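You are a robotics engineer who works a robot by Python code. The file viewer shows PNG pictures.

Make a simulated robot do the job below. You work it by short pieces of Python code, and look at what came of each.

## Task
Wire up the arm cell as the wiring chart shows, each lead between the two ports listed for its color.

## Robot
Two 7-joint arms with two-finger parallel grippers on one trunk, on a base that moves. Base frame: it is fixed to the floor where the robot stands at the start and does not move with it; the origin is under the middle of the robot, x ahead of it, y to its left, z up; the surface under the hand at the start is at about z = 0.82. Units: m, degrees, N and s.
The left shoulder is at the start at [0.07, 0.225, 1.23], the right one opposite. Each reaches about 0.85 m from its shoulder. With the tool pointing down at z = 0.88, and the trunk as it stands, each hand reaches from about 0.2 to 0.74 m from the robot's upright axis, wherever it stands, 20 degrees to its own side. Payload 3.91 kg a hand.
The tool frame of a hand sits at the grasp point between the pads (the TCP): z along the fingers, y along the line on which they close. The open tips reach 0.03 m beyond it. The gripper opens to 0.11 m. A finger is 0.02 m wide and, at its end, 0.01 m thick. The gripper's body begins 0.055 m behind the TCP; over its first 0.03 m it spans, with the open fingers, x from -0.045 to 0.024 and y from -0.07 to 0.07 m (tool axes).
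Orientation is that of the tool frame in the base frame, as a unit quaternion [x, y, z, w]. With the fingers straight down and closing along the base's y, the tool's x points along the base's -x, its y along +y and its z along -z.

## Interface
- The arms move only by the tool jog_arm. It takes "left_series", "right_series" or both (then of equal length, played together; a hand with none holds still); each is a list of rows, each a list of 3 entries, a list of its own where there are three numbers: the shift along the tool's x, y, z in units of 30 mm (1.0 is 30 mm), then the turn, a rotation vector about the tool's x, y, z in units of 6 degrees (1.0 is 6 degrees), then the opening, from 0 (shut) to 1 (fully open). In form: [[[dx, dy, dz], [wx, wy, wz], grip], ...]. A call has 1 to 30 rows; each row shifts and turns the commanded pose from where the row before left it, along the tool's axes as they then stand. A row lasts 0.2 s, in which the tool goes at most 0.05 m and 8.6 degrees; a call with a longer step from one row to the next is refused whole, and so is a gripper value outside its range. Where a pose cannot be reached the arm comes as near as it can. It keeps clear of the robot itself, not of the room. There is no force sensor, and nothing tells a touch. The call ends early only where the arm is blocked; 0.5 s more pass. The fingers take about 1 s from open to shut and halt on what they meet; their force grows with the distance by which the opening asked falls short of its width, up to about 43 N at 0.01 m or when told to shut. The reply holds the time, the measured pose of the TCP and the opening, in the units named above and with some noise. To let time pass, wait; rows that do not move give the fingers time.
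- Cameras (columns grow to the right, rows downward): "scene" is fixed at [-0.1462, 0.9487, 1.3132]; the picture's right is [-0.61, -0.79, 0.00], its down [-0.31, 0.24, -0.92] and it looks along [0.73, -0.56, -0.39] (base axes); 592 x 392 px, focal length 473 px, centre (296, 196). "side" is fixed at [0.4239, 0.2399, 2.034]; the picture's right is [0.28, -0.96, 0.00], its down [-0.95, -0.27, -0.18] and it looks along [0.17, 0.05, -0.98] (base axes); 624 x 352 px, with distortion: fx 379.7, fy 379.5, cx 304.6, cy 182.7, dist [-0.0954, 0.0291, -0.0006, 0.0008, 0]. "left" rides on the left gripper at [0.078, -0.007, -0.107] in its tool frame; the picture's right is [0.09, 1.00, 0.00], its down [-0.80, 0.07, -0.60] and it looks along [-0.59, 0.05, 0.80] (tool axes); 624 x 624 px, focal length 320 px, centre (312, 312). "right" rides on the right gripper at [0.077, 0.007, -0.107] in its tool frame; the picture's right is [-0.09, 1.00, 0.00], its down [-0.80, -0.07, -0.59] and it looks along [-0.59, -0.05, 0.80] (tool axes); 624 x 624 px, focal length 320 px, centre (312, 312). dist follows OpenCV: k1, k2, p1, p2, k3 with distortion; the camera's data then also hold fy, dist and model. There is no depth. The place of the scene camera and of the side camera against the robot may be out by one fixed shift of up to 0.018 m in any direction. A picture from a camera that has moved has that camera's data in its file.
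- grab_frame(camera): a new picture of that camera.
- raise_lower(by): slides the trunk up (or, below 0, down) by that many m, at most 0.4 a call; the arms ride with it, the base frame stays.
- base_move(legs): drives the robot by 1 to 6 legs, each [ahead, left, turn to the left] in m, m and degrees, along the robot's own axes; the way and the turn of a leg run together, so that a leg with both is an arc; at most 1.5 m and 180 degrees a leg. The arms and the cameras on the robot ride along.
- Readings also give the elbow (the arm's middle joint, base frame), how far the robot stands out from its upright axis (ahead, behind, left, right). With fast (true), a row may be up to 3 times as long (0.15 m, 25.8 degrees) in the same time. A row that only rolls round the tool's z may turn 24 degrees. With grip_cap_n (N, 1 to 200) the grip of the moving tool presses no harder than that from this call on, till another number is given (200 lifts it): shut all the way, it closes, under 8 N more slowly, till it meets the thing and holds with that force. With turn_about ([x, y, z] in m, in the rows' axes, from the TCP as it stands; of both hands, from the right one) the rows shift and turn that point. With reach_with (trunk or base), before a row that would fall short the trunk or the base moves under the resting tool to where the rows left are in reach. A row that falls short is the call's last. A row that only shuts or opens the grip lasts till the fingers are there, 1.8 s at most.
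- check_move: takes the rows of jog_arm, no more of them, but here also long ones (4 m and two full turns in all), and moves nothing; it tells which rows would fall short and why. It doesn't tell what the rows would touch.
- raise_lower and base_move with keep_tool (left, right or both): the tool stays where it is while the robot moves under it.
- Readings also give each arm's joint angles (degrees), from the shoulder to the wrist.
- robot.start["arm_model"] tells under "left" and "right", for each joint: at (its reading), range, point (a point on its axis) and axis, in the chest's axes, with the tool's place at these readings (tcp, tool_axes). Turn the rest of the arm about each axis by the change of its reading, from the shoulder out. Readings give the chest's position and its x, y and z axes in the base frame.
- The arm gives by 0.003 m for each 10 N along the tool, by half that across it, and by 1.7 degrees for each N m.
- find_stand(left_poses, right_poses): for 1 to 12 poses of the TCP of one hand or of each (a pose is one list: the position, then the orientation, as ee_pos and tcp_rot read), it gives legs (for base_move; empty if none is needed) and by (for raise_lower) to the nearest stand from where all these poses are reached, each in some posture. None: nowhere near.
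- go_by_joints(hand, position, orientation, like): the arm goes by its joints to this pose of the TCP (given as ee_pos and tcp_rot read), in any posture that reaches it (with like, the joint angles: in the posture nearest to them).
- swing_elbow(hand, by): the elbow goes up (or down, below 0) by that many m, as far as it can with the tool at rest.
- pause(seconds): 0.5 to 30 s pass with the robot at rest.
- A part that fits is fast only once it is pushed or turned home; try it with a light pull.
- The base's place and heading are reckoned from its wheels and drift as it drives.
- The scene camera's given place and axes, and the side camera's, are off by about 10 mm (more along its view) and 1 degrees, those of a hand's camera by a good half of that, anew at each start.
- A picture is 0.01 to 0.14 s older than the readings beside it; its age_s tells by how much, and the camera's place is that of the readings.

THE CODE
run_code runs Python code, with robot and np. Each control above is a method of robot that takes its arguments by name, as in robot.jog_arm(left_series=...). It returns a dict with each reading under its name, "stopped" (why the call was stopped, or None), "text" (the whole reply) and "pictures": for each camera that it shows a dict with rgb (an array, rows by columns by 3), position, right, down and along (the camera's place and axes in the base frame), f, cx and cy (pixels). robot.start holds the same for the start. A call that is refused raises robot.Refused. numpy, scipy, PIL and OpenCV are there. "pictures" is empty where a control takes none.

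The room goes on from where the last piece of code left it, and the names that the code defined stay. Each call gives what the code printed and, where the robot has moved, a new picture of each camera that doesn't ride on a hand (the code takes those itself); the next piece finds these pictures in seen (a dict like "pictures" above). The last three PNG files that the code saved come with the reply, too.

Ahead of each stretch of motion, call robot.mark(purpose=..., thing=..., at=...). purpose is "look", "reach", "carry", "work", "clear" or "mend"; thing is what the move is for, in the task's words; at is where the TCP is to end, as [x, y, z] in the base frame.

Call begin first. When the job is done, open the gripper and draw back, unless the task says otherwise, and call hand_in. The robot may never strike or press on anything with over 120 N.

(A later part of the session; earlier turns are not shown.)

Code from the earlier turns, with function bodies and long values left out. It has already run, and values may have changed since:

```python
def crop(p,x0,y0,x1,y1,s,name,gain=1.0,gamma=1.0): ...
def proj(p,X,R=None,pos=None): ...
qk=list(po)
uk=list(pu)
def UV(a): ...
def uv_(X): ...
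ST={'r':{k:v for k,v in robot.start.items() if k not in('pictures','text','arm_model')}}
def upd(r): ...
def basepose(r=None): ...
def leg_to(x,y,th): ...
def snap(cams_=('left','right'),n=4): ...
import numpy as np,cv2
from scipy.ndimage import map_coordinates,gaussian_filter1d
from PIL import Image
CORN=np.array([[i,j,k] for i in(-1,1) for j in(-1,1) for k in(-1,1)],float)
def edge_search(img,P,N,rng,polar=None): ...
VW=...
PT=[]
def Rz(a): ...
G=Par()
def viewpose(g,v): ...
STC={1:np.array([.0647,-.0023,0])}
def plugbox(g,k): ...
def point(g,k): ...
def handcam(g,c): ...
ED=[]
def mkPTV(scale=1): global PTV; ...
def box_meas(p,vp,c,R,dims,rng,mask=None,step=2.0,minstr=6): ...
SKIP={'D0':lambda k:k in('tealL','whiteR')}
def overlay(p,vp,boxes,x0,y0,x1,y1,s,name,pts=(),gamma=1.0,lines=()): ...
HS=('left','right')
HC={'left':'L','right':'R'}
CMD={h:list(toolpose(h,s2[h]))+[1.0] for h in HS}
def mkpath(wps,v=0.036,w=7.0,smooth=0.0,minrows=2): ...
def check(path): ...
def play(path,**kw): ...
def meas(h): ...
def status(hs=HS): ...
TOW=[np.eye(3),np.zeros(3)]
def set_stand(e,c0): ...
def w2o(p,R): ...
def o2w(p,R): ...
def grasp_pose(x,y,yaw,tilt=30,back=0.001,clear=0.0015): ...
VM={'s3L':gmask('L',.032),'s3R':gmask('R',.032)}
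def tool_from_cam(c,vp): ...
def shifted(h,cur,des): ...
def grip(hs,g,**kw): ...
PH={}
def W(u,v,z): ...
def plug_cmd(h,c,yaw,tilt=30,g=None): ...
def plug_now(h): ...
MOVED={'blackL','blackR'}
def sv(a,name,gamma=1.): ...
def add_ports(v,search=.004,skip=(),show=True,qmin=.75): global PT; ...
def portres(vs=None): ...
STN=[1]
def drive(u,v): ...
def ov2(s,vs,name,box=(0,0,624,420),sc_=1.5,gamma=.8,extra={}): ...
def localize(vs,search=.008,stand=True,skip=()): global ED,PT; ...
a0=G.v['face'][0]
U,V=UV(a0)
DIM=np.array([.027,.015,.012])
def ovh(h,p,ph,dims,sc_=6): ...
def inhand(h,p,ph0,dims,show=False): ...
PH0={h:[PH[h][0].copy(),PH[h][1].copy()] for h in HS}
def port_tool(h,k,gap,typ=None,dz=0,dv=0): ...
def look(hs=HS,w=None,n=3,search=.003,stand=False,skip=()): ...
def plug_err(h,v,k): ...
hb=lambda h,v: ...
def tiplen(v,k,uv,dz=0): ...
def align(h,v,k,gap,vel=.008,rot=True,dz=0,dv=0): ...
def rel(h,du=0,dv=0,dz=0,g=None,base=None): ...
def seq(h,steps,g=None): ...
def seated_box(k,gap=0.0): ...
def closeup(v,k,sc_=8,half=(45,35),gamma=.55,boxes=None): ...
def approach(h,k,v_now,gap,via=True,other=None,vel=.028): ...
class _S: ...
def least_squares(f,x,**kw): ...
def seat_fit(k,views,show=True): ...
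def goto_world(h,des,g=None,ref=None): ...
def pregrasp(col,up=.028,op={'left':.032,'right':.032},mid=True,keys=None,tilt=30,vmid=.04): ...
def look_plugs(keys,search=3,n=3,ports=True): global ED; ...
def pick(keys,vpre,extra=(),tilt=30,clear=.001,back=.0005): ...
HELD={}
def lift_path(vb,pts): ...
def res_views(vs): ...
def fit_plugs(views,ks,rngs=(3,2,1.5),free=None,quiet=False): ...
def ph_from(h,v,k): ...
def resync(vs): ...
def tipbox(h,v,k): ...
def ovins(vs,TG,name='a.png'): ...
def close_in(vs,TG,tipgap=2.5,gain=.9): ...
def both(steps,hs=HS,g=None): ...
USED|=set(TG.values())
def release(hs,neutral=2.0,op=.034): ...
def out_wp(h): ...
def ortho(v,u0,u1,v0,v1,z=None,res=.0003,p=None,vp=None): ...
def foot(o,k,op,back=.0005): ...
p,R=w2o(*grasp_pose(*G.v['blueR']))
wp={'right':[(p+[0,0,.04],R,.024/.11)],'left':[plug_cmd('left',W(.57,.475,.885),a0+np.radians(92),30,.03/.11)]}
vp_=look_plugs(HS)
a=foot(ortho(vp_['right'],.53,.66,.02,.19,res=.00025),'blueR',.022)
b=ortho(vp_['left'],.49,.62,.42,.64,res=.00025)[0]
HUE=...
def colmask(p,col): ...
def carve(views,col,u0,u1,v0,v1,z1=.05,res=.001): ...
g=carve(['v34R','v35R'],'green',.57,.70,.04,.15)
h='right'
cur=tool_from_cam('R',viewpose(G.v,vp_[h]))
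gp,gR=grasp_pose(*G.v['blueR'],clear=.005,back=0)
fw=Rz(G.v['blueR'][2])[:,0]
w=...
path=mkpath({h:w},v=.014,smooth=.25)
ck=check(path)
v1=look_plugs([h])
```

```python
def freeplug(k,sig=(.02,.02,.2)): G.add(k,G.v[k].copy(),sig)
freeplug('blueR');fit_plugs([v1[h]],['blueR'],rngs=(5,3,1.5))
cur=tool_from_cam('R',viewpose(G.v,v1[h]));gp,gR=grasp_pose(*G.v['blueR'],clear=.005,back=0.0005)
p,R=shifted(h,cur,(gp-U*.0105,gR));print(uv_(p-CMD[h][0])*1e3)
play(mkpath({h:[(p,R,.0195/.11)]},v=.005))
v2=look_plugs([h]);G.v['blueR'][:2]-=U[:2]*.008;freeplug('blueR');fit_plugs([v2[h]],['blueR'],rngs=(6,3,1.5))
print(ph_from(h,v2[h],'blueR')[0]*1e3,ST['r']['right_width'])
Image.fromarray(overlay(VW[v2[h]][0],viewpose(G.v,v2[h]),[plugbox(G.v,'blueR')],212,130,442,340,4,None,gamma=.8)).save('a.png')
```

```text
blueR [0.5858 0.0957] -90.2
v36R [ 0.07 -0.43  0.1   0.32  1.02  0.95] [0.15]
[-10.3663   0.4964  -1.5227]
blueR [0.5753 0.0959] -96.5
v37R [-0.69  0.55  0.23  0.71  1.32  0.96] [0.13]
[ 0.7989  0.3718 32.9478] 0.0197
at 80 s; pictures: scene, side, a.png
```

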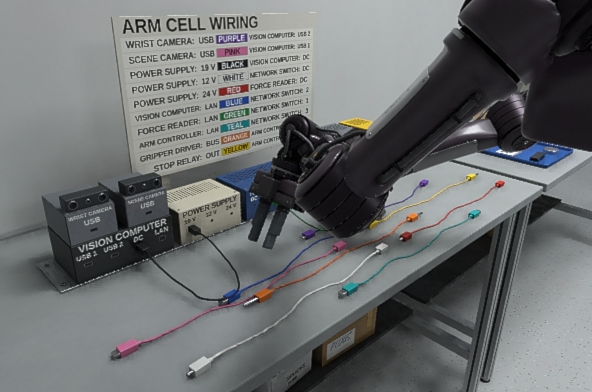

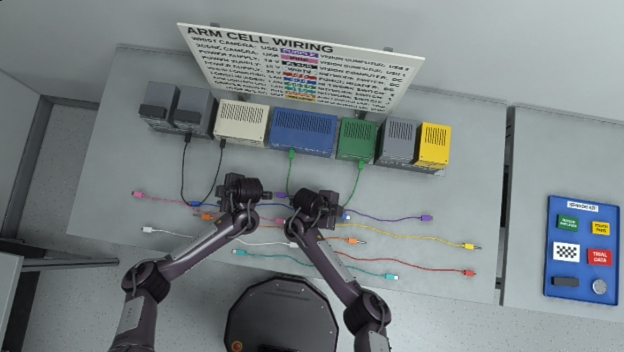

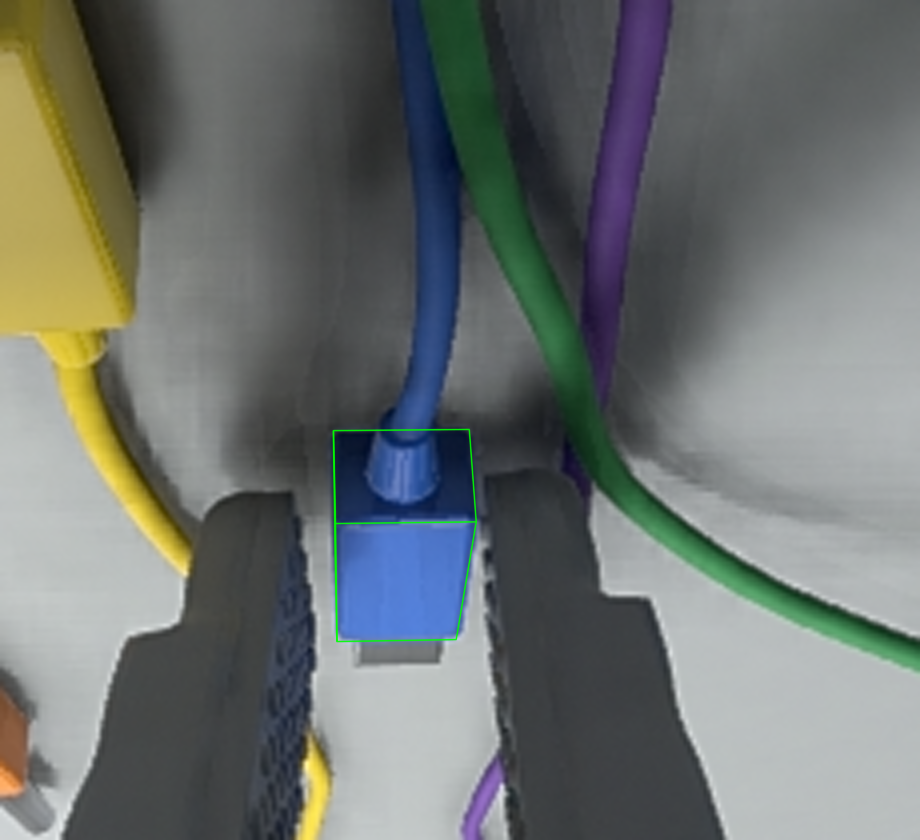

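```python
def biased(h,ph,b=.0008):
    r_=ph[0]-handcam(G.v,HC[h])[1];return [ph[0]+b*r_/np.linalg.norm(r_),ph[1]]
play(seq(h,[(-.3,0,-1.6),(-.5,0,-3.0)]))
v3=look_plugs([h]);fit_plugs([v2[h],v3[h]],['blueR'],rngs=(3,1.5))
PH0[h]=biased(h,ph_from(h,v3[h],'blueR'));print(PH0[h][0]*1e3)
grip([h],0.0);MOVED.add('blueR');HELD[h]='blueR';s=snap([h],3)
PH[h]=inhand(h,s[h],PH0[h],DIM,True);print(ST['r']['right_width'])
im=ovh(h,s[h],PH[h],DIM,6)
c,yaw=plug_now(h);print(c)
wp={h:[plug_cmd(h,W(c[0]+.002,c[1]-.02,c[2]+.016),yaw),plug_cmd(h,W(.63,.02,.865),yaw),plug_cmd(h,W(.645,-.018,.865),a0-np.radians(82))]}
path=mkpath(wp,v=.02,smooth=.6);ck=check(path);print(len(path[h]),ck);assert ck.startswith('every') and .0135<ST['r']['right_width']<.016
robot.mark(purpose='carry',thing='blue lead',at=wp[h][-1][0].tolist())
play(path);status()
vl=look_plugs(['left'])
a=ortho(vl['left'],.49,.62,.40,.64,res=.00025)[0]
Image.fromarray(np.concatenate([a[:480],im[:480]],1)).save('a.png')
crop(VW[vl['left']][0],112,30,512,330,3,'b.png')
```

```text
blueR [0.5749 0.0958] -96.8
v37R [-1.08 -0.51  0.09  0.72  1.18  1.2 ] [0.03]
v38R [0.33 0.87 0.96 0.45 1.51 0.23] [0.22]
[-0.7014  0.626  31.9624]
right in hand [-1.16 -0.06 31.71] shift [-0.52 -0.06] [-0.01 -0.36 -0.09] n 96 med 0.71
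0.0146
[0.5747 0.0949 0.8267]
10 every row is in reach
left err(u,v,z)mm [-1.2   2.09 -1.57] rot [-0.15  0.14 -0.19] read-cam [-0.4 -1.  -0.6] w 0.0307 [34.5, 21.6, -60.8, 78.1, 55.0, -114.5, 79.9]
right err(u,v,z)mm [ 1.02  0.83 -0.75] rot [-0.17  0.2   0.17] read-cam [ 0.7  0.7 -0.8] w 0.0146 [35.6, 10.4, -46.6, 58.5, 57.7, -95.4, 57.4]
chest [0.0396, 0.2453, 1.3299] base [0.033, 0.2426, 7.0] t 84.1
at 84 s; pictures: scene, side, a.png, b.png
```

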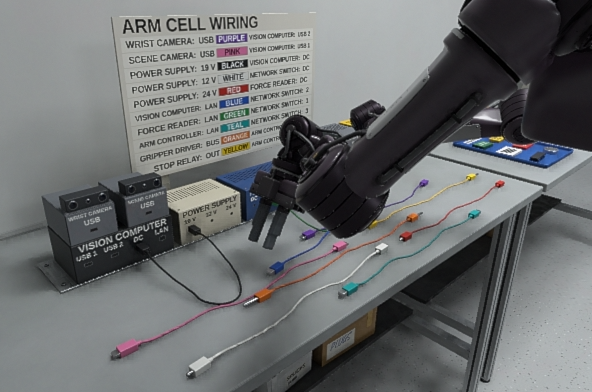

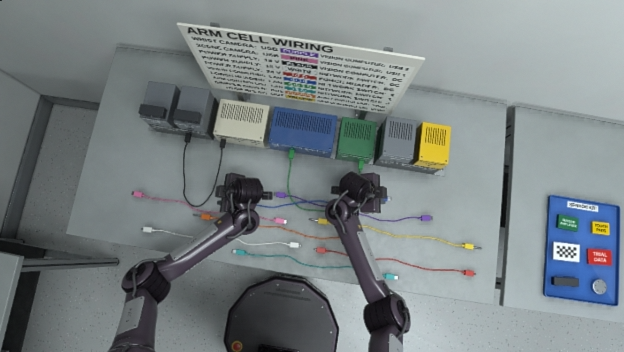

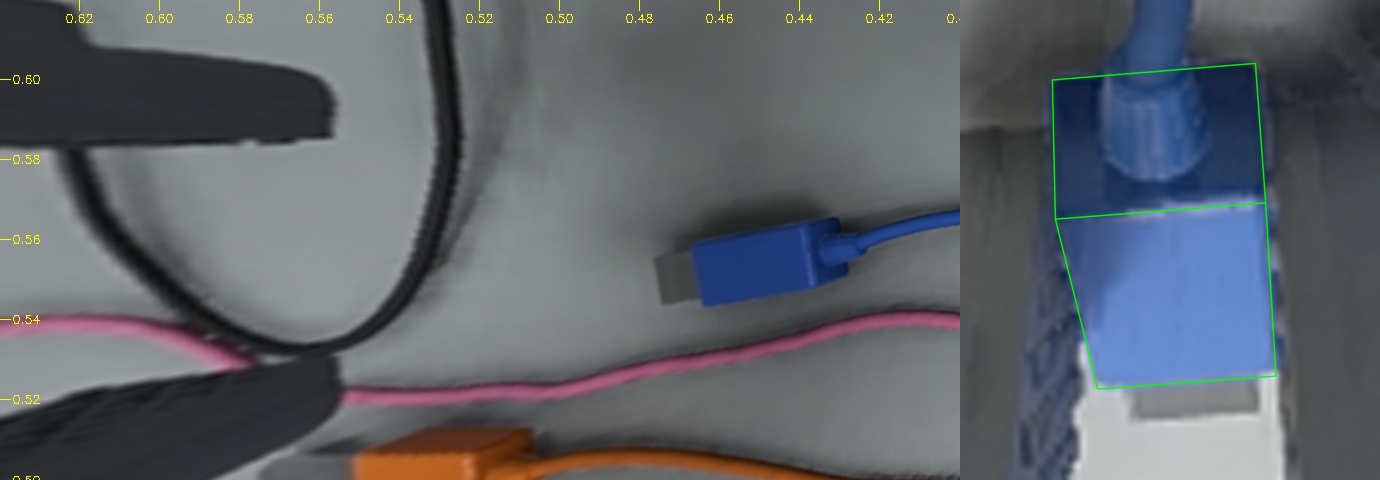

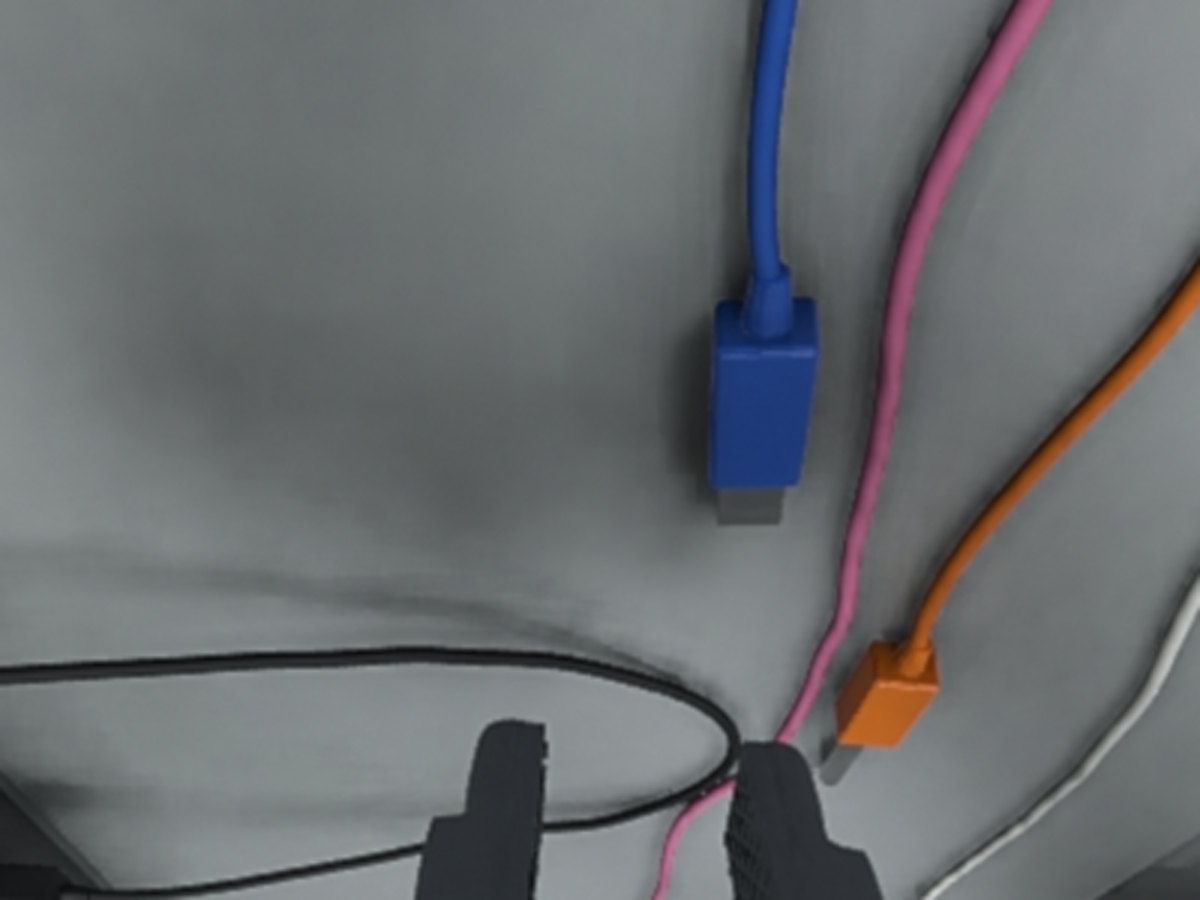

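```python
h='left';x=W(.555,.443,0);G.v['blueL']=np.array([x[0],x[1],a0+np.radians(100)]);freeplug('blueL')
MOVED.discard('blueL');SKIP[vl[h]]=lambda k,m=frozenset(MOVED):k in m
fit_plugs([vl[h]],['blueL'],rngs=(6,3,1.5))
cur=tool_from_cam('L',viewpose(G.v,vl[h]));gp,gR=grasp_pose(*G.v['blueL'],clear=.001,back=0.0005)
path=mkpath({h:[(*shifted(h,cur,(gp+[0,0,.018],gR)),.022/.11)]},v=.02);ck=check(path);print(ck);assert ck.startswith('every')
robot.mark(purpose='reach',thing='blue lead',at=w2o(gp,gR)[0].tolist())
play(path);status([h])
v1=look_plugs([h]);fit_plugs([vl[h],v1[h]],['blueL'])
cur=tool_from_cam('L',viewpose(G.v,v1[h]));gp,gR=grasp_pose(*G.v['blueL'],clear=.001,back=0.0005)
a=foot(ortho(v1[h],.51,.60,.39,.50,res=.0002),'blueL',.022);Image.fromarray(a).save('a.png')
```

```text
blueL [0.5555 0.4444] 100.2
v39L [-0.51  0.04 -0.71 -0.32  0.76 -0.79] [0.04]
every row is in reach
left err(u,v,z)mm [-1.23 -0.88 -0.93] rot [-0.06  0.21  0.21] read-cam [0.2 0.3 0.3] w 0.0217 [33.3, 13.4, -61.2, 67.6, 57.0, -112.8, 87.1]
chest [0.0393, 0.2426, 1.3319] base [0.033, 0.2426, 7.0] t 85.6
blueL [0.5556 0.4444] 100.3
v39L [-0.55  0.37 -0.72 -0.47  0.75 -0.8 ] [0.06]
v40L [-0.87 -0.43  0.73  0.22  0.8   0.48] [-0.05]
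at 86 s; pictures: scene, side, a.png
```

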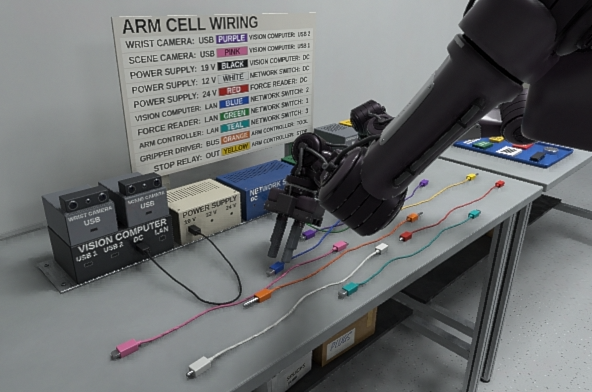

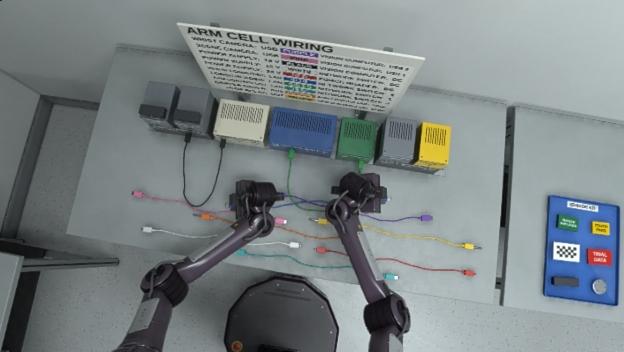

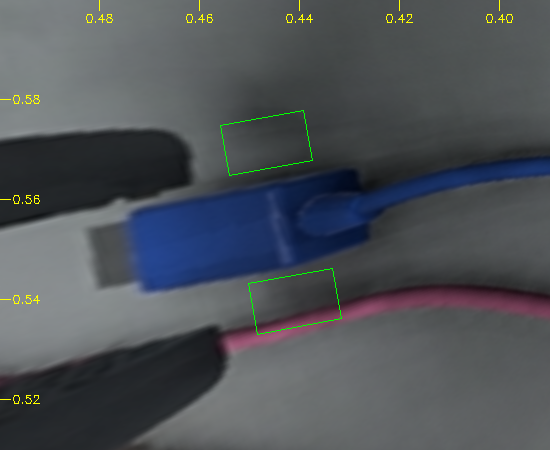

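```python
lat=-Rz(G.v['blueL'][2])[:,1]
play(mkpath({h:[shifted(h,cur,(gp+lat*.0012+[0,0,.007],gR)),shifted(h,cur,(gp+lat*.0045,gR))]},v=.008,smooth=.2))
v2=look_plugs([h]);freeplug('blueL',(.002,.002,.1));fit_plugs([v2[h]],['blueL'],rngs=(4,3,1.5))
PH0[h]=biased(h,ph_from(h,v2[h],'blueL'));print(PH0[h][0]*1e3);assert PH0[h][0][2]<.0335
grip([h],0.0);MOVED.add('blueL');HELD[h]='blueL';s=snap([h],3)
PH[h]=inhand(h,s[h],PH0[h],DIM,True);print(ST['r']['left_width'])
Image.fromarray(ovh(h,s[h],PH[h],DIM,6)).save('a.png')
cl,yl=plug_now('left');cr,yr=plug_now('right');print(cl,cr)
wp={'left':[plug_cmd('left',W(.562,.443,.86),yl),plug_cmd('left',W(.565,.44,.915),a0+np.radians(62)),plug_cmd('left',W(.535,.425,.97),a0+np.radians(32)),plug_cmd('left',W(.54,.40,1.01),a0)],
    'right':[plug_cmd('right',W(.63,-.016,.885),yr),plug_cmd('right',W(.585,-.008,.925),a0-np.radians(62)),plug_cmd('right',W(.535,.015,.97),a0-np.radians(32)),plug_cmd('right',W(.54,.075,1.01),a0)]}
path=mkpath(wp,v=.03,smooth=.7);print(len(path['left']),check(path))
```

```text
blueL [0.5574 0.4472] 97.5
v41L [ 0.36  0.2  -0.02 -0.07 -0.75 -0.45] [0.04]
[-3.9287  3.4218 31.4839]
left in hand [-4.5   0.4  31.12] shift [-0.68  0.4 ] [-0.   -0.07  0.08] n 51 med 0.57
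0.0148
[0.5617 0.4461 0.8271] [ 0.645 -0.018  0.865]
18 every row is in reach
at 88 s; pictures: scene, side, a.png
```

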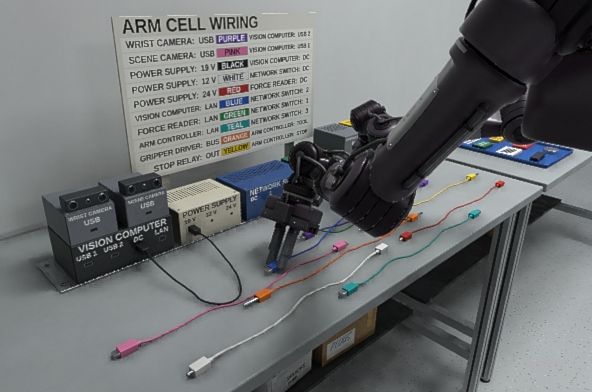

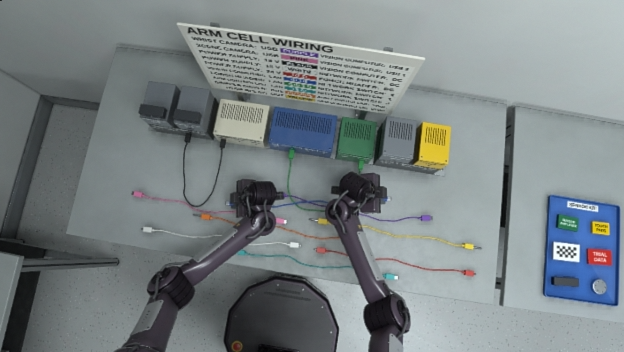

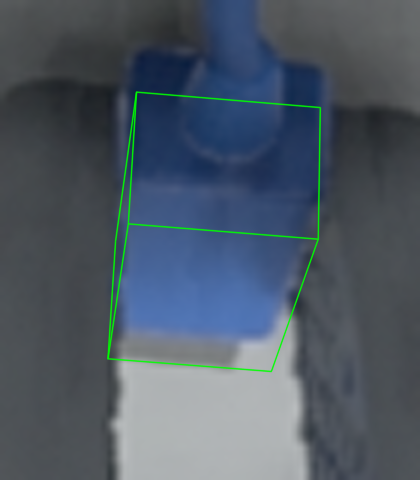

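```python
def box_score(p,vp,box,mask):
    o=box_meas(p,vp,*box,1.0,mask,step=1.0,minstr=0)
    if o is None or len(o[0])==0:return 0
    P_=proj(p,box[0]+(o[0]*box[2]/2)@box[1].T,*vp);off,st,ci,co=edge_search(p['avg'],P_,o[2],1.0)
    return float(np.mean(np.minimum(st,40)*np.exp(-off**2/.8)))
def coarse_plug(v,k,ra=.008,rl=.005,ry=0):
    best_=None;x0=G.v[k].copy();R=Rz(x0[2]);vp=viewpose(G.v,v)
    for da in np.arange(-ra,ra+1e-9,.001):
        for dl in np.arange(-rl,rl+1e-9,.0005):
            for dy in ([0] if not ry else np.radians(np.arange(-ry,ry+.1,3))):
                G.v[k]=x0+np.r_[(R@[da,dl,0])[:2],dy];s_=box_score(VW[v][0],vp,plugbox(G.v,k),VM[v])
                if best_ is None or s_>best_[0]:best_=(s_,G.v[k].copy())
    G.v[k]=best_[1];return best_[0]
h='left';G.v['e'+v2[h]]=G.pri['e'+v2[h]][0].copy();MOVED.discard('blueL')
print(coarse_plug(v2[h],'blueL',.008,.003,3));freeplug('blueL',(.004,.004,.1));fit_plugs([v2[h]],['blueL'],rngs=(2,1.5));MOVED.add('blueL')
PH0[h]=biased(h,ph_from(h,v2[h],'blueL'));print(PH0[h][0]*1e3)
PH[h]=inhand(h,s[h],PH0[h],DIM,True)
Image.fromarray(np.concatenate([ovh(h,VW[v2[h]][0],PH0[h],DIM,6),ovh(h,s[h],PH[h],DIM,6)],1)).save('a.png')
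```

```text
19.290403897045458
blueL [0.5586 0.4492] 102.1
v41L [-0.05 -0.01 -0.01 -0.27 -0.32 -0.48] [-0.25]
[-5.0449  2.0878 32.6788]
left in hand [-5.45  0.46 32.41] shift [-0.49  0.46] [-0.   -0.08  0.05] n 46 med 0.51
at 88 s; pictures: a.png
```

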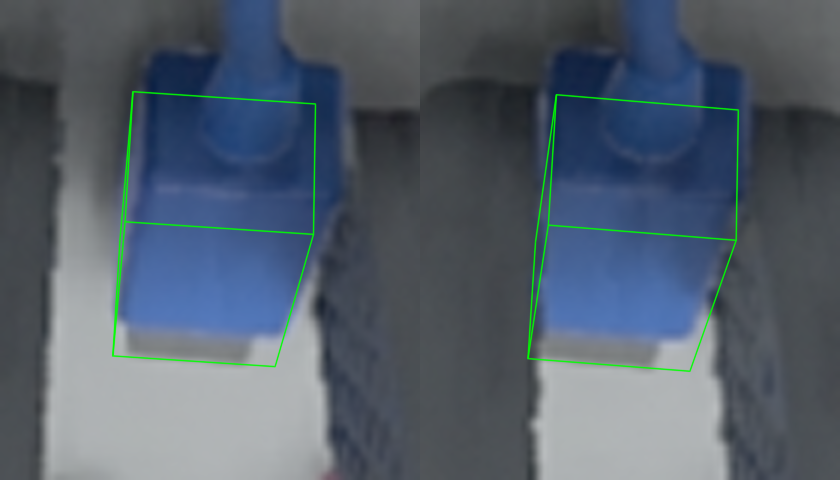

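```python
def colimg(p,col):
    key='_c'+col
    if key not in p:
        if col=='white': m=(p['avg'].min(-1)>np.percentile(p['avg'].min(-1)[:330],90)+12)
        elif col=='black': m=p['avg'].max(-1)<55
        else: m=colmask(p,col)
        p[key]=cv2.GaussianBlur(m.astype(np.float32),(0,0),.8)
    return p[key]
def box_score(p,vp,box,mask,col):
    c,R,d=box;cen=proj(p,c,*vp);hull=cv2.convexHull(proj(p,c+(CORN*d/2)@R.T,*vp).astype(np.float32))[:,0];tot=0;m=colimg(p,col)
    for A,B in zip(hull,np.roll(hull,-1,0)):
        l=np.linalg.norm(B-A)
        if l<3:continue
        t=np.arange(1,l-.9,1.5)/l;P_=A+t[:,None]*(B-A);N=np.array([(B-A)[1],-(B-A)[0]])/l;N*=np.sign(N@((A+B)/2-cen))
        f=lambda Q:map_coordinates(m,[Q[:,1]-.5,Q[:,0]-.5],order=1)
        tot+=np.sum(f(P_-1.5*N)-f(P_+1.5*N))+.5*np.sum(f(P_-3.5*N)-f(P_+3.5*N))
    return tot
def coarse_plug(v,k,ra=.008,rl=.005,ry=0):
    best_=None;x0=G.v[k].copy();R=Rz(x0[2]);vp=viewpose(G.v,v)
    for da in np.arange(-ra,ra+1e-9,.001):
        for dl in np.arange(-rl,rl+1e-9,.0007):
            for dy in ([0] if not ry else np.radians(np.arange(-ry,ry+.1,3))):
                G.v[k]=x0+np.r_[(R@[da,dl,0])[:2],dy];s_=box_score(VW[v][0],vp,plugbox(G.v,k),VM[v],k[:-1])
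                if best_ is None or s_>best_[0]:best_=(s_,G.v[k].copy())
    G.v[k]=best_[1];return best_[0]
G.v['e'+v2[h]]=G.pri['e'+v2[h]][0].copy();MOVED.discard('blueL')
print(coarse_plug(v2[h],'blueL',.011,.004,6));freeplug('blueL',(.004,.004,.1));fit_plugs([v2[h]],['blueL'],rngs=(2,1.5));MOVED.add('blueL')
PH0[h]=biased(h,ph_from(h,v2[h],'blueL'));print(PH0[h][0]*1e3)
PH[h]=inhand(h,s[h],PH0[h],DIM,True)
Image.fromarray(np.concatenate([ovh(h,VW[v2[h]][0],PH0[h],DIM,6),ovh(h,s[h],PH[h],DIM,6)],1)).save('a.png')
```

```text
96.99744
blueL [0.5594 0.4431] 99.2
v41L [-0.1  -0.    0.02 -0.27 -0.3  -0.46] [-0.12]
[ 0.3354  2.4406 29.6025]
left in hand [ 0.03 -0.15 29.42] shift [-0.35 -0.15] [ 0.   -0.23  0.01] n 52 med 0.39
at 88 s; pictures: a.png
```

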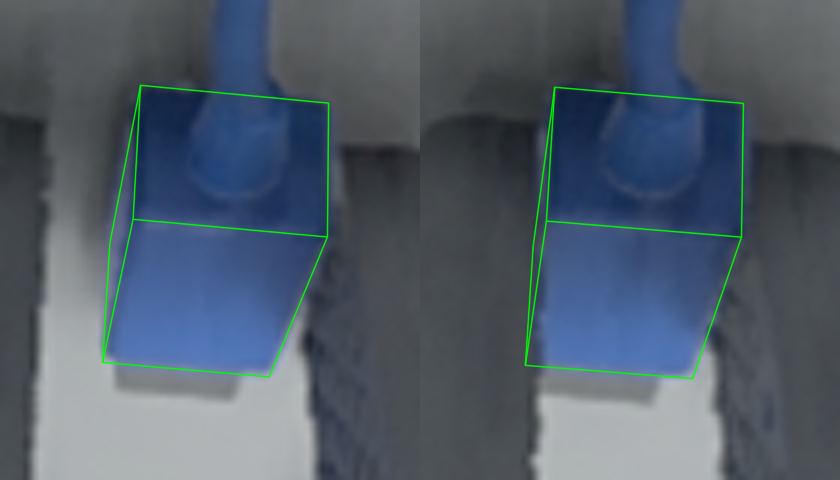

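```python
PH0['left']=biased('left',PH0['left'],.0007)
robot.mark(purpose='carry',thing='blue lead',at=wp['left'][-1][0].tolist())
play(path);status()
vs=look(skip=USED)
ov2(None,list(vs.values()),'a.png',gamma=.8)
```

```text
left err(u,v,z)mm [ 0.18  1.13 -0.46] rot [-0.09 -0.11  0.16] read-cam [ 0.5 -0.4 -0. ] w 0.0143 [4.3, 22.2, -32.7, 126.5, 44.6, -94.2, -5.8]
right err(u,v,z)mm [0.94 0.93 0.7 ] rot [0.17 0.1  0.14] read-cam [ 0.5  1.1 -0.9] w 0.0146 [-4.4, 11.9, -16.4, 128.7, 8.3, -92.5, 12.0]
chest [0.0376, 0.2455, 1.3313] base [0.033, 0.2426, 7.0] t 93.2
v42L [-0.27  1.02  1.74 -0.63 -0.03 -0.17]
v42R [ 0.78  0.74 -1.25  0.4  -0.36 -1.06]
v42L usb1(0.04,0.08) usb2(-0.07,0.02) 24(-1.51,-0.23) nsdc(0.01,0.00) ns2(0.07,0.02) ns3(0.00,0.01) frdc(0.05,0.03) vclan(0.10,-0.01) wrist(0.04,0.03) scene(0.03,0.03)
v42R 24(0.00,-0.00) nsdc(-0.01,-0.01) ns2(0.05,-0.01) ns3(0.03,-0.04) aclan(0.04,-0.01) tool(-0.03,0.02) stop(-0.01,0.06) out(-0.05,-0.02)
at 93 s; pictures: scene, side, a.png
```

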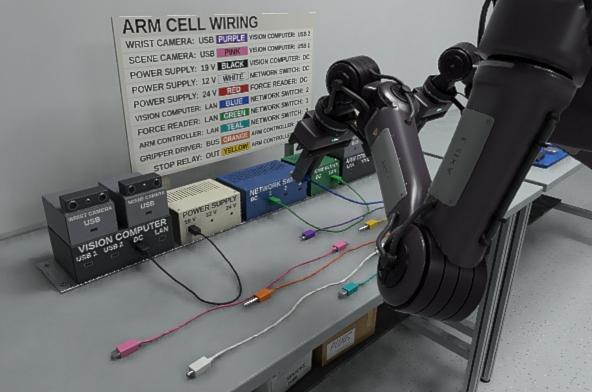

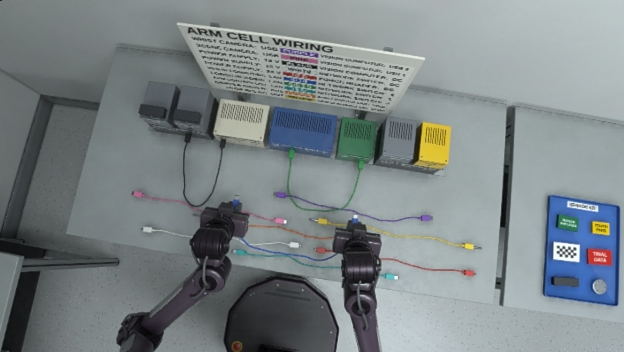

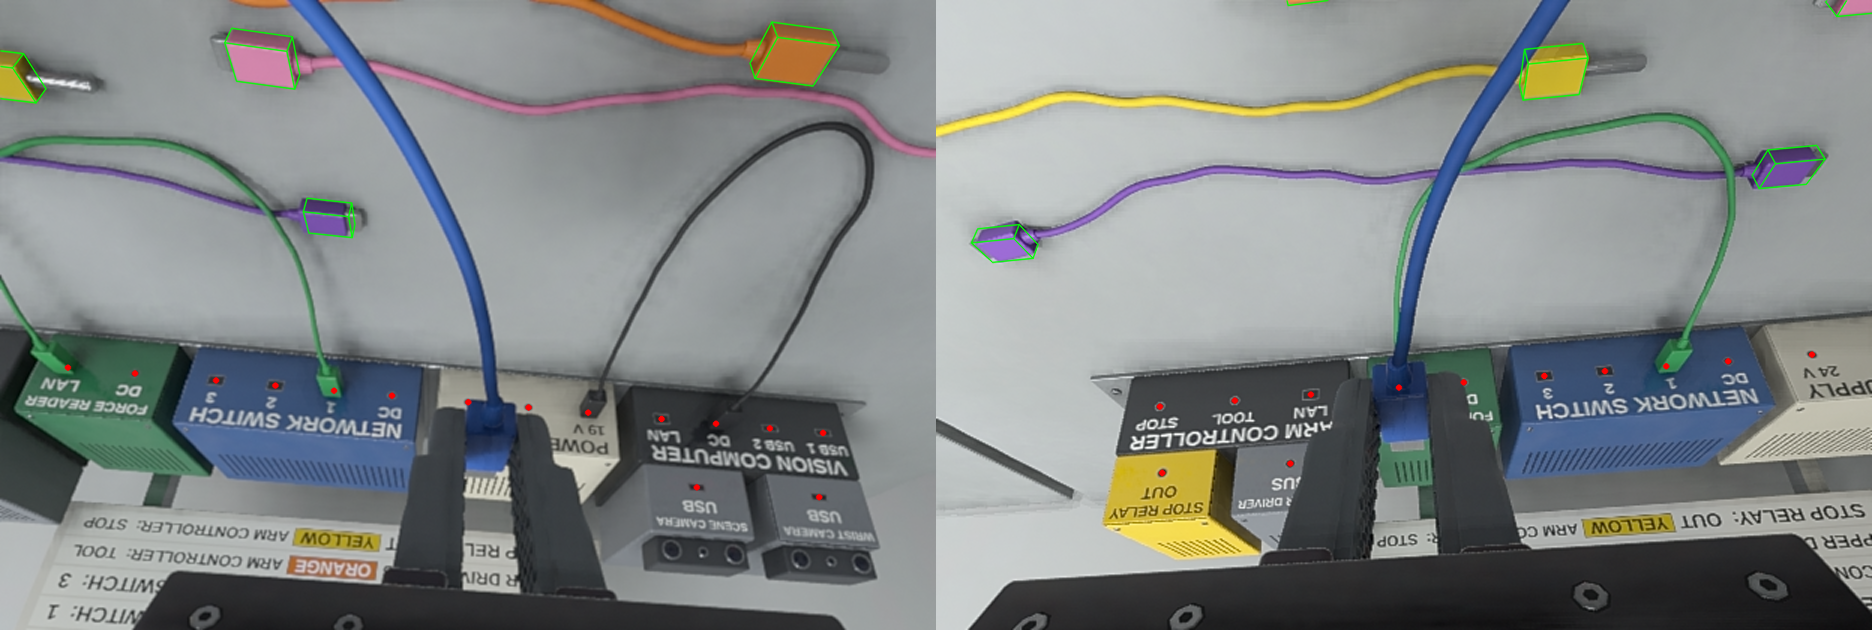

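```python
def drive(u,v):
    b0=basepose();tgt,_=w2o(W(u,v,0),np.eye(3));th=a0-np.arctan2(TOW[0][1,0],TOW[0][0,0])
    leg=leg_to(tgt[0],tgt[1],th)
    if abs(leg[2])<.6: leg=leg_to(tgt[0],tgt[1],b0[2])
    r=upd(robot.base_move(legs=[leg]));b1=basepose()
    if r['stopped']: print('STOPPED',r['text'])
    for h in HS: CMD[h][0],CMD[h][1]=meas(h)
    STN[0]+=1;n=STN[0];c0=np.array([b1[0],b1[1],0]);STC[n]=c0
    e=np.r_[(TOW[0]@c0+TOW[1]-c0)[:2],np.arctan2(TOW[0][1,0],TOW[0][0,0])];G.add('st%d'%n,e,[.01,.01,.015])
    print('leg',np.round(leg,3),'base now',uv_(TOW[0]@c0+TOW[1]),np.degrees(b1[2]+e[2]-a0).round(2))
import io,contextlib
def quiet(f,*a,**k):
    with contextlib.redirect_stdout(io.StringIO()): return f(*a,**k)
def relocate(u,v):
    drive(u,v);vs=look(search=.008,stand=True,skip=USED);resync(vs);return vs
robot.mark(purpose='carry',thing='blue lead',at=W(.5,.65,1.03).tolist())
vs=relocate(.04,.49)
for h in HS: PH[h]=inhand(h,VW[vs[h]][0],PH0[h],DIM,True)
TG={'left':'vclan','right':'ns2'}
def approach_both(TG,gap=.019,other={}):
    wp={h:[w2o(*port_tool(h,k,gap+.04,dz=.085)),w2o(*port_tool(h,k,gap+.010,dz=.012)),w2o(*port_tool(h,k,gap))] for h,k in TG.items()};wp.update(other)
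    path=mkpath(wp,v=.032,smooth=.6);ck=check(path);print(len(path[list(TG)[0]]),ck);assert ck.startswith('every');return path
path=approach_both(TG)
ov2(None,list(vs.values()),'a.png',gamma=.8,sc_=1.2)
```

```text
leg [-0.019  0.249  0.   ] base now [0.0422 0.4947 0.    ] 0.15
st4 [-0.0014  0.0033  0.0013]
v43L [-0.65  0.97  0.46  0.56  0.3   0.18]
v43R [-0.17 -1.13 -1.76 -0.59  0.26 -0.33]
v43L 12(0.08,0.03) 24(0.01,-0.02) nsdc(-0.04,-0.02) vclan(-0.01,0.03)
v43R usb2(0.03,-0.08) 12(-0.00,0.05) 24(-0.07,-0.05) ns2(-0.03,-0.01) ns3(0.04,0.05) frdc(0.04,-0.02) tool(-0.08,-0.00) scene(-0.01,0.04) bus(0.04,0.02)
left in hand [-0.24 -0.2  30.07] shift [-0.24 -0.2 ] [-0.01 -0.61  0.08] n 55 med 0.73
right in hand [-0.83 -0.04 31.89] shift [-0.14 -0.04] [ 0.01 -0.22 -0.17] n 97 med 0.55
12 every row is in reach
at 96 s; pictures: scene, side, a.png
```

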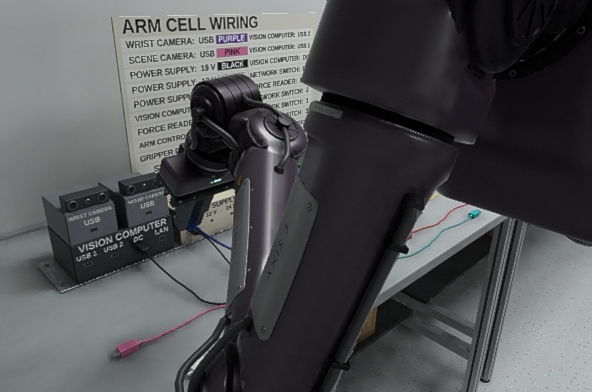

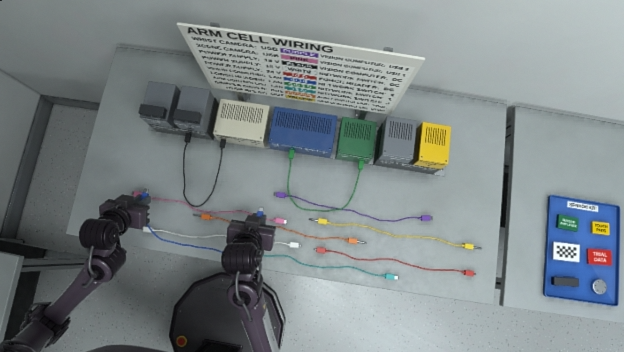

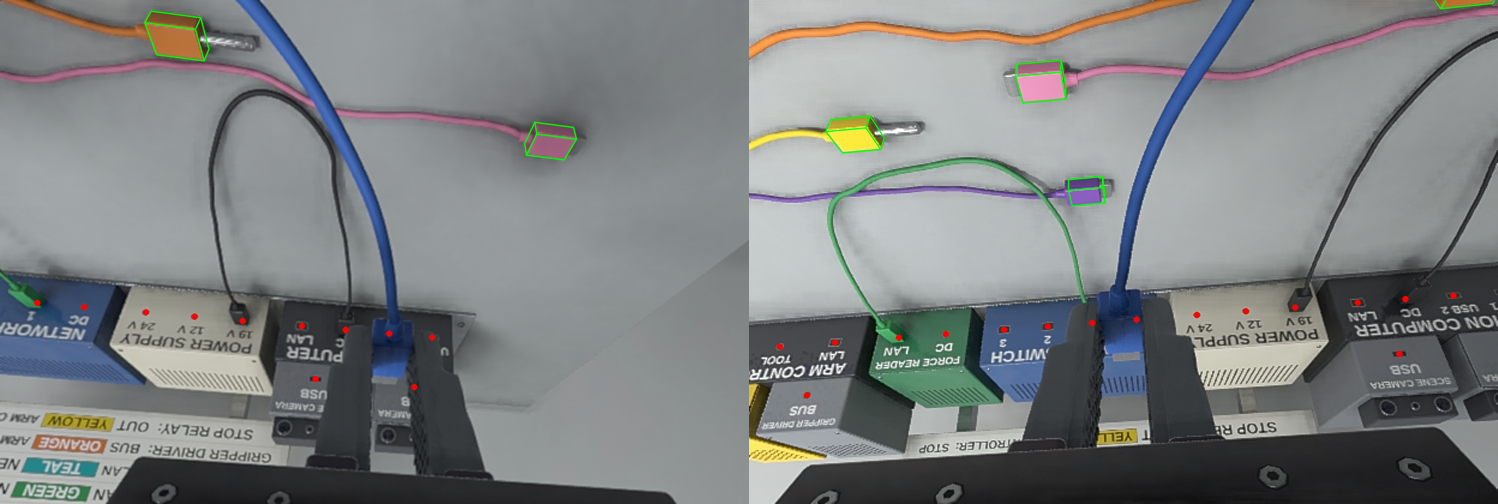

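```python
MR_=.0003;MV=(-.19,.77);MZ=(.868,.975)
def rect_hp(v,vp=None,box=None):
    p=VW[v][0];vp=vp or viewpose(G.v,v);v0,v1,z0_,z1=box or (*MV,*MZ)
    if '_g' not in p: p['_g']=p['avg'].mean(-1).astype(np.float32)
    a,uf=G.v['face'][:2];U_,V_=UV(a);nv=int(round((v1-v0)/MR_));nz=int(round((z1-z0_)/MR_))
    vs_=v1-(np.arange(nv)+.5)*MR_;zs=z1-(np.arange(nz)+.5)*MR_
    X=U_*uf+vs_[None,:,None]*V_+zs[:,None,None]*np.array([0,0,1.]);xy=proj(p,X,*vp).astype(np.float32)-.5;dep=(X-vp[1])@vp[0][:,2]
    ok=(dep>.03)&(xy>3).all(-1)&(xy<620).all(-1);g=cv2.remap(p['_g'],xy[...,0],xy[...,1],cv2.INTER_CUBIC)
    ok&=cv2.remap(VM[v],xy[...,0],xy[...,1],cv2.INTER_NEAREST)==0
    gx=np.linalg.norm(np.gradient(xy,axis=1),axis=-1);gz=np.linalg.norm(np.gradient(xy,axis=0),axis=-1)
    return g,ok,MR_/np.maximum(np.minimum(gx,gz),1e-6)
mv_views=['s6L','s6R','s7L','s7R','v11L','v11R','v12L','v17L','v17R','v18R','v23R','v26R','v27R','v28L','v28R','v42R','v43R','v43L','v26L']
L_=[];Wt=[]
for v in mv_views:
    g,ok,rs_=rect_hp(v);f=ok.astype(np.float32);bl=lambda a,s:cv2.GaussianBlur(a*f,(0,0),s)/(cv2.GaussianBlur(f,(0,0),s)+1e-6)
    hp=g-bl(g,14);hp/=np.sqrt(bl(hp*hp,25))+6;L_.append(hp);Wt.append(f*(1e-3/rs_)**2)
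L_=np.array(L_);Wt=np.array(Wt);o=np.argsort(L_,0);cw=np.cumsum(np.take_along_axis(Wt,o,0),0)
med=np.take_along_axis(np.take_along_axis(L_,o,0),(cw>=cw[-1]/2).argmax(0)[None],0)[0]
w2=Wt*np.array([1/(1+(cv2.GaussianBlur((l-med)**2,(0,0),4)/.12)**2) for l in L_]);MOS=((L_*w2).sum(0)/(w2.sum(0)+1e-6)).astype(np.float32)
im=np.clip(128+50*MOS,0,255).astype(np.uint8);Image.fromarray(np.r_[im[:,:1600],im[:,1600:3200]]).save('a.png')
play(path);status()
vs=look(skip=USED|set(TG.values()))
F={h:plug_err(h,vs[h],k) for h,k in TG.items()}
ovins(vs,TG,'b.png')
```

```text
left err(u,v,z)mm [-0.2   0.61 -0.55] rot [ 0.37  0.01 -0.06] read-cam [-0.4  1.2  1. ] w 0.0143 [28.2, -9.2, -16.3, 59.7, 18.3, -59.5, -0.2]
right err(u,v,z)mm [-0.55 -0.13  0.48] rot [0.09 0.04 0.23] read-cam [-0.5  1.1  1.1] w 0.0146 [23.4, -0.9, 7.3, 69.0, 0.0, -62.2, -7.3]
chest [-0.0105, 0.4914, 1.3311] base [-0.0149, 0.4922, 6.8] t 99.2
v44L [ 0.06 -1.76 -2.33  0.35  0.23  0.52]
v44R [-0.4   0.21  1.21  0.21  0.52  0.49]
v44L usb1(-0.06,-0.04) usb2(0.04,-0.01) 12(0.14,0.05) 24(-0.11,0.00)
v44R nsdc(-0.00,0.04) frdc(0.01,-0.03)
left vclan front(u,v,z) [-18.64   0.81  -0.59] tip [-6.64  0.79 -0.59] rpy [ 0.21 -0.   -0.1 ]
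right ns2 front(u,v,z) [-18.86   0.22   0.81] tip [-6.86  0.27  0.81] rpy [0.15 0.01 0.21]
at 99 s; pictures: scene, side, a.png, b.png
```

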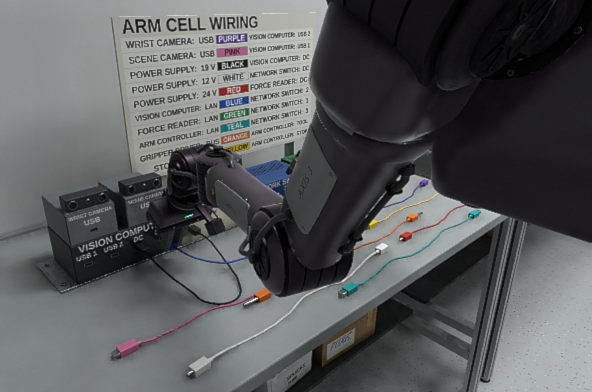

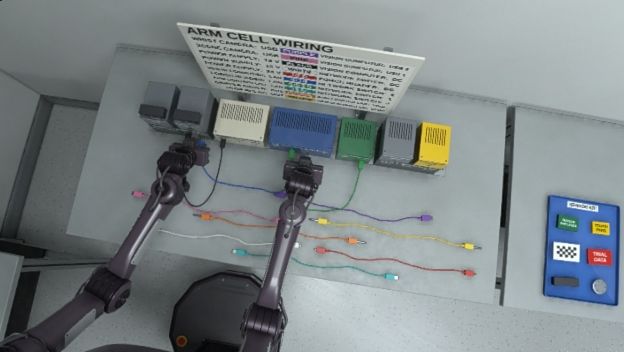

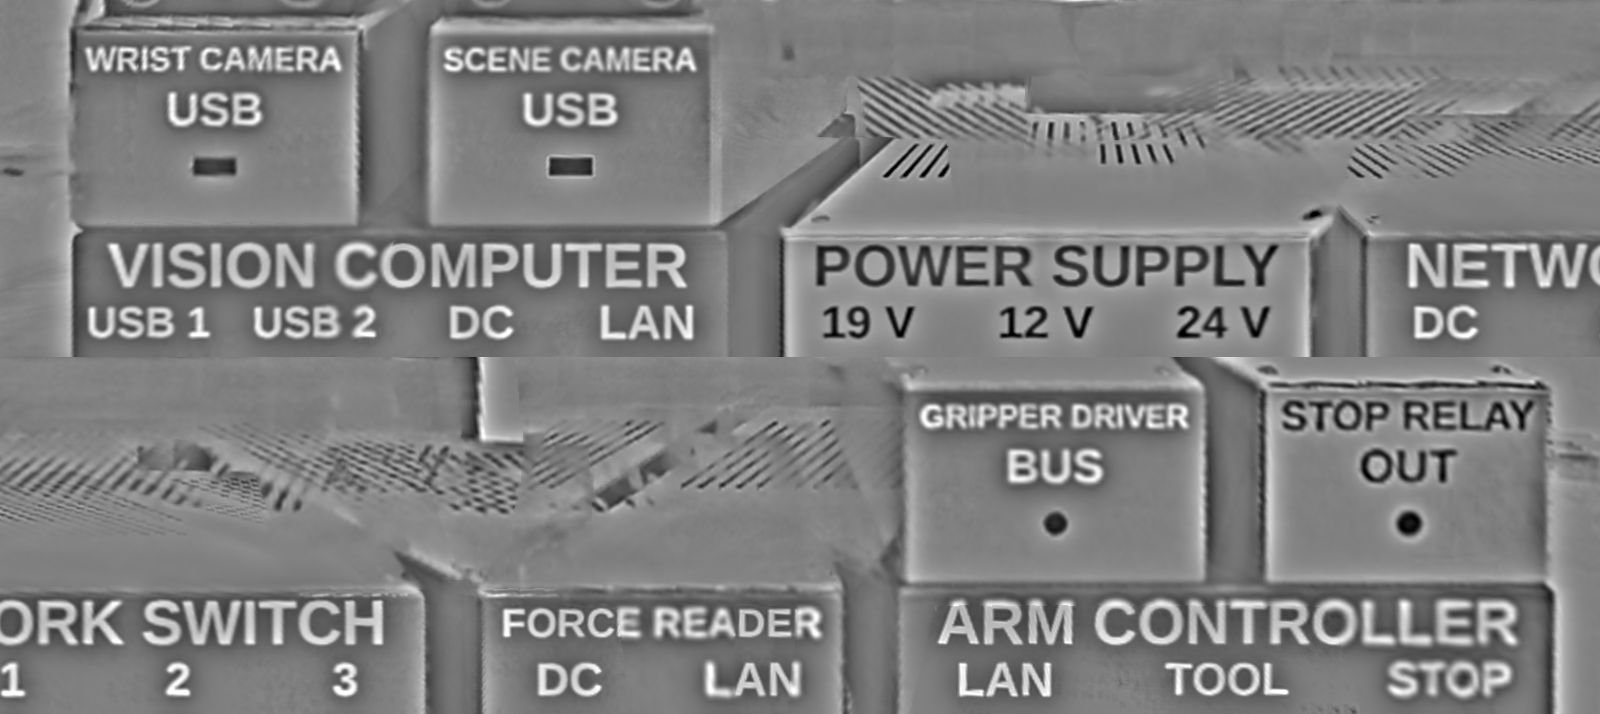

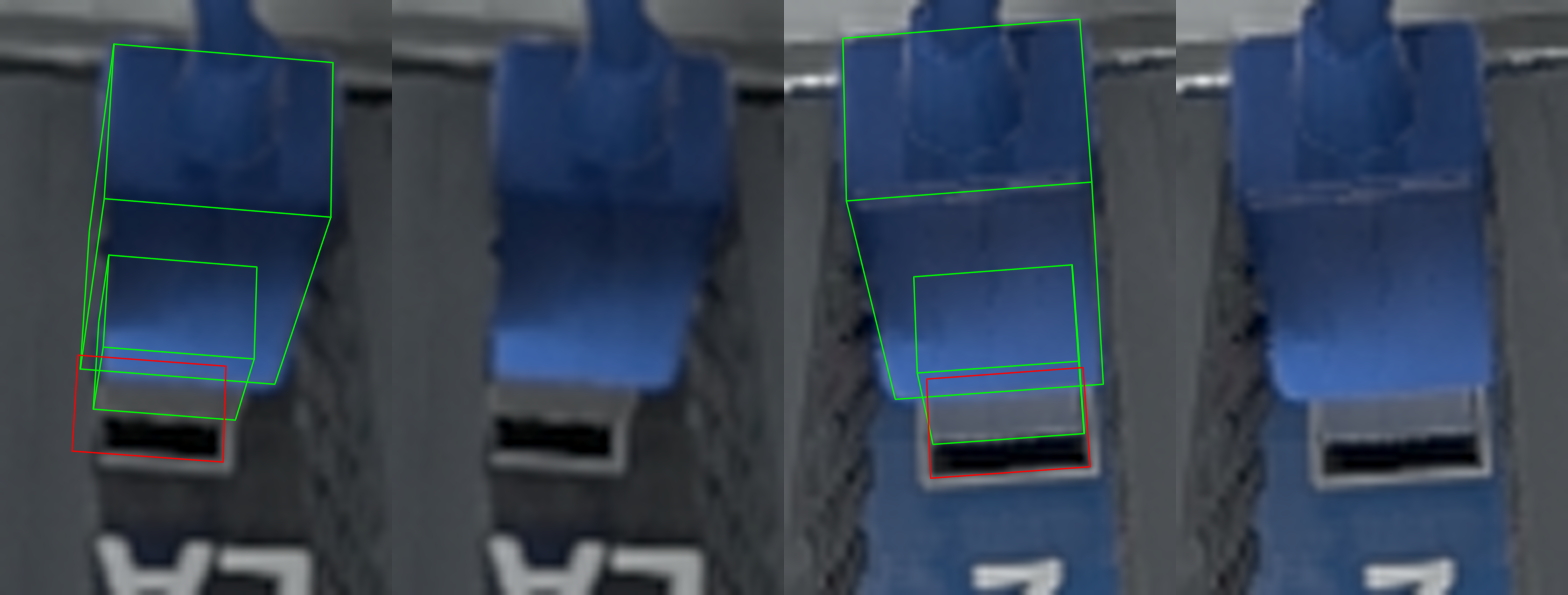

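```python
LM={}
for k in qk: LM['l_'+k]=(float(G.v[k][0]),.878,.011,.0066)
for k in uk:
    LM['l_'+k]=(float(G.v[k][0]),.942,.015,.0069)
    for i,d in enumerate((-.027,0,.027)): LM['t%d_'%i+k]=(float(G.v[k][0])+d,.9571,.012,.0051)
for nm,(xa,xb) in dict(vc=(105,692),ps=(812,1282),ns=(1403,1988),fr=(2098,2426),ac=(2536,3122)).items():
    n=int(round((xb-xa)/75))
    for i in range(n): LM['T%d_%s'%(i,nm)]=(MV[1]-(xa+(xb-xa)*(i+.5)/n)*MR_,.8951,.0105,.0072)
for k,(v_,z_,hw,hh) in list(LM.items()):
    LM[k]=(MV[1]-round((MV[1]-v_)/MR_)*MR_,MZ[1]-round((MZ[1]-z_)/MR_)*MR_,round(hw/MR_)*MR_,round(hh/MR_)*MR_)
_point0=point
def point(g,k):
    if k in LM:
        a,uf=g['face'][:2];U_,V_=UV(a);return U_*uf+V_*LM[k][0]+[0,0,LM[k][1]]
    return _point0(g,k)
def add_marks(v,search=.003):
    global PT
    vp=viewpose(G.v,v);p=VW[v][0];n=int(round(search/MR_));got=[]
    for k,(v_,z_,hw,hh) in LM.items():
        X=point(G.v,k);c0=proj(p,X,*vp)
        if (X-vp[1])@vp[0][:,2]<.05 or not((c0>8).all() and (c0<616).all()):continue
        g,ok,rs_=rect_hp(v,vp,(v_-hw-n*MR_,v_+hw+n*MR_,z_-hh-n*MR_,z_+hh+n*MR_))
        if rs_.max()>.0019:continue
        x0=int(round((MV[1]-v_-hw)/MR_));y0=int(round((MZ[1]-z_-hh)/MR_));T=MOS[y0:y0+g.shape[0]-2*n,x0:x0+g.shape[1]-2*n]
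        sb_=max(.5,rs_.mean()/MR_*.35);T=cv2.GaussianBlur(MOS[max(0,y0-10):y0+T.shape[0]+10,x0-10:x0+T.shape[1]+10],(0,0),sb_)[min(10,y0):min(10,y0)+T.shape[0],10:10+T.shape[1]]
        cc_=cv2.matchTemplate(g,T,cv2.TM_CCOEFF_NORMED);j,i=np.unravel_index(cc_.argmax(),cc_.shape)
        if cc_[j,i]<.88 or min(i,j)<1 or i>=cc_.shape[1]-1 or j>=cc_.shape[0]-1 or ok[j:j+T.shape[0],i:i+T.shape[1]].mean()<.995:continue
        sub=lambda a,b,c:.5*(a-c)/(a-2*b+c)
        dx=(i+sub(*cc_[j,i-1:i+2])-n)*MR_;dy=(j+sub(*cc_[j-1:j+2,i])-n)*MR_
        PT.append((v,k,proj(p,X-V*dx-[0,0,dy],*vp),.3));got.append(k)
    return got
def localize(vs,search=.008,stand=True,skip=()):
    global PT,ED
    st='st%d'%VW[vs[0]][2];ED=[]
    for sr,c in(((search,15),(.0025,3)) if search>.003 else ((search,4),)):
        PT=[t for t in PT if t[0] not in vs]
        for v in vs: add_ports(v,sr,skip,show=False);add_marks(v,max(sr,.004))
        mkPTV(4);G.solve(res_views(vs),keys=([st] if stand else [])+['e'+v for v in vs],it=3,c=c)
    if stand: set_stand(G.v[st],STC[VW[vs[0]][2]]);print(st,G.v[st])
    for v in vs:
        if v in PTV:
            ks,uv,sg=PTV[v];e=proj(VW[v][0],np.array([point(G.v,k) for k in ks]),*viewpose(G.v,v))-uv;m=np.array([k in LM for k in ks])
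            print(v,(G.v['e'+v]*1e3).round(1),'ports',(~m).sum(),'marks',m.sum(),'med px',np.median(np.abs(e)).round(2),'max',np.abs(e).max().round(2))
        else: print(v,'no landmarks')
localize(list(vs.values()),.003,False,USED|set(TG.values()))
F={h:plug_err(h,vs[h],k) for h,k in TG.items()}
BZ={'left':0.,'right':0.}
quiet(close_in,vs,TG,2.2,.8)
vs=look(skip=USED|set(TG.values()))
F={h:plug_err(h,vs[h],k) for h,k in TG.items()}
```

```text
v44L [-0.3 -2.3 -2.4  0.5  0.2  0.5] ports 4 marks 12 med px 0.05 max 0.51
v44R [-0.6  0.2  1.2  0.2  0.5  0.4] ports 2 marks 2 med px 0.06 max 0.48
left vclan front(u,v,z) [-18.67   0.9   -0.58] tip [-6.67  0.87 -0.57] rpy [ 0.19 -0.03 -0.13]
right ns2 front(u,v,z) [-18.93   0.25   0.84] tip [-6.93  0.29  0.84] rpy [ 0.15 -0.    0.21]
v45L [-0.7 -2.   1.6 -0.9  0.1 -0.4] ports 4 marks 13 med px 0.06 max 0.52
v45R [-0.3 -0.3  1.4  0.4 -0.3 -0.4] ports 2 marks 5 med px 0.08 max 0.32
left vclan front(u,v,z) [-14.22  -0.48   0.03] tip [-2.22 -0.5   0.03] rpy [ 0.17 -0.03 -0.12]
right ns2 front(u,v,z) [-14.02  -0.69   0.24] tip [-2.02 -0.66  0.25] rpy [ 0.11 -0.04  0.12]
at 100 s; pictures: scene, side
```

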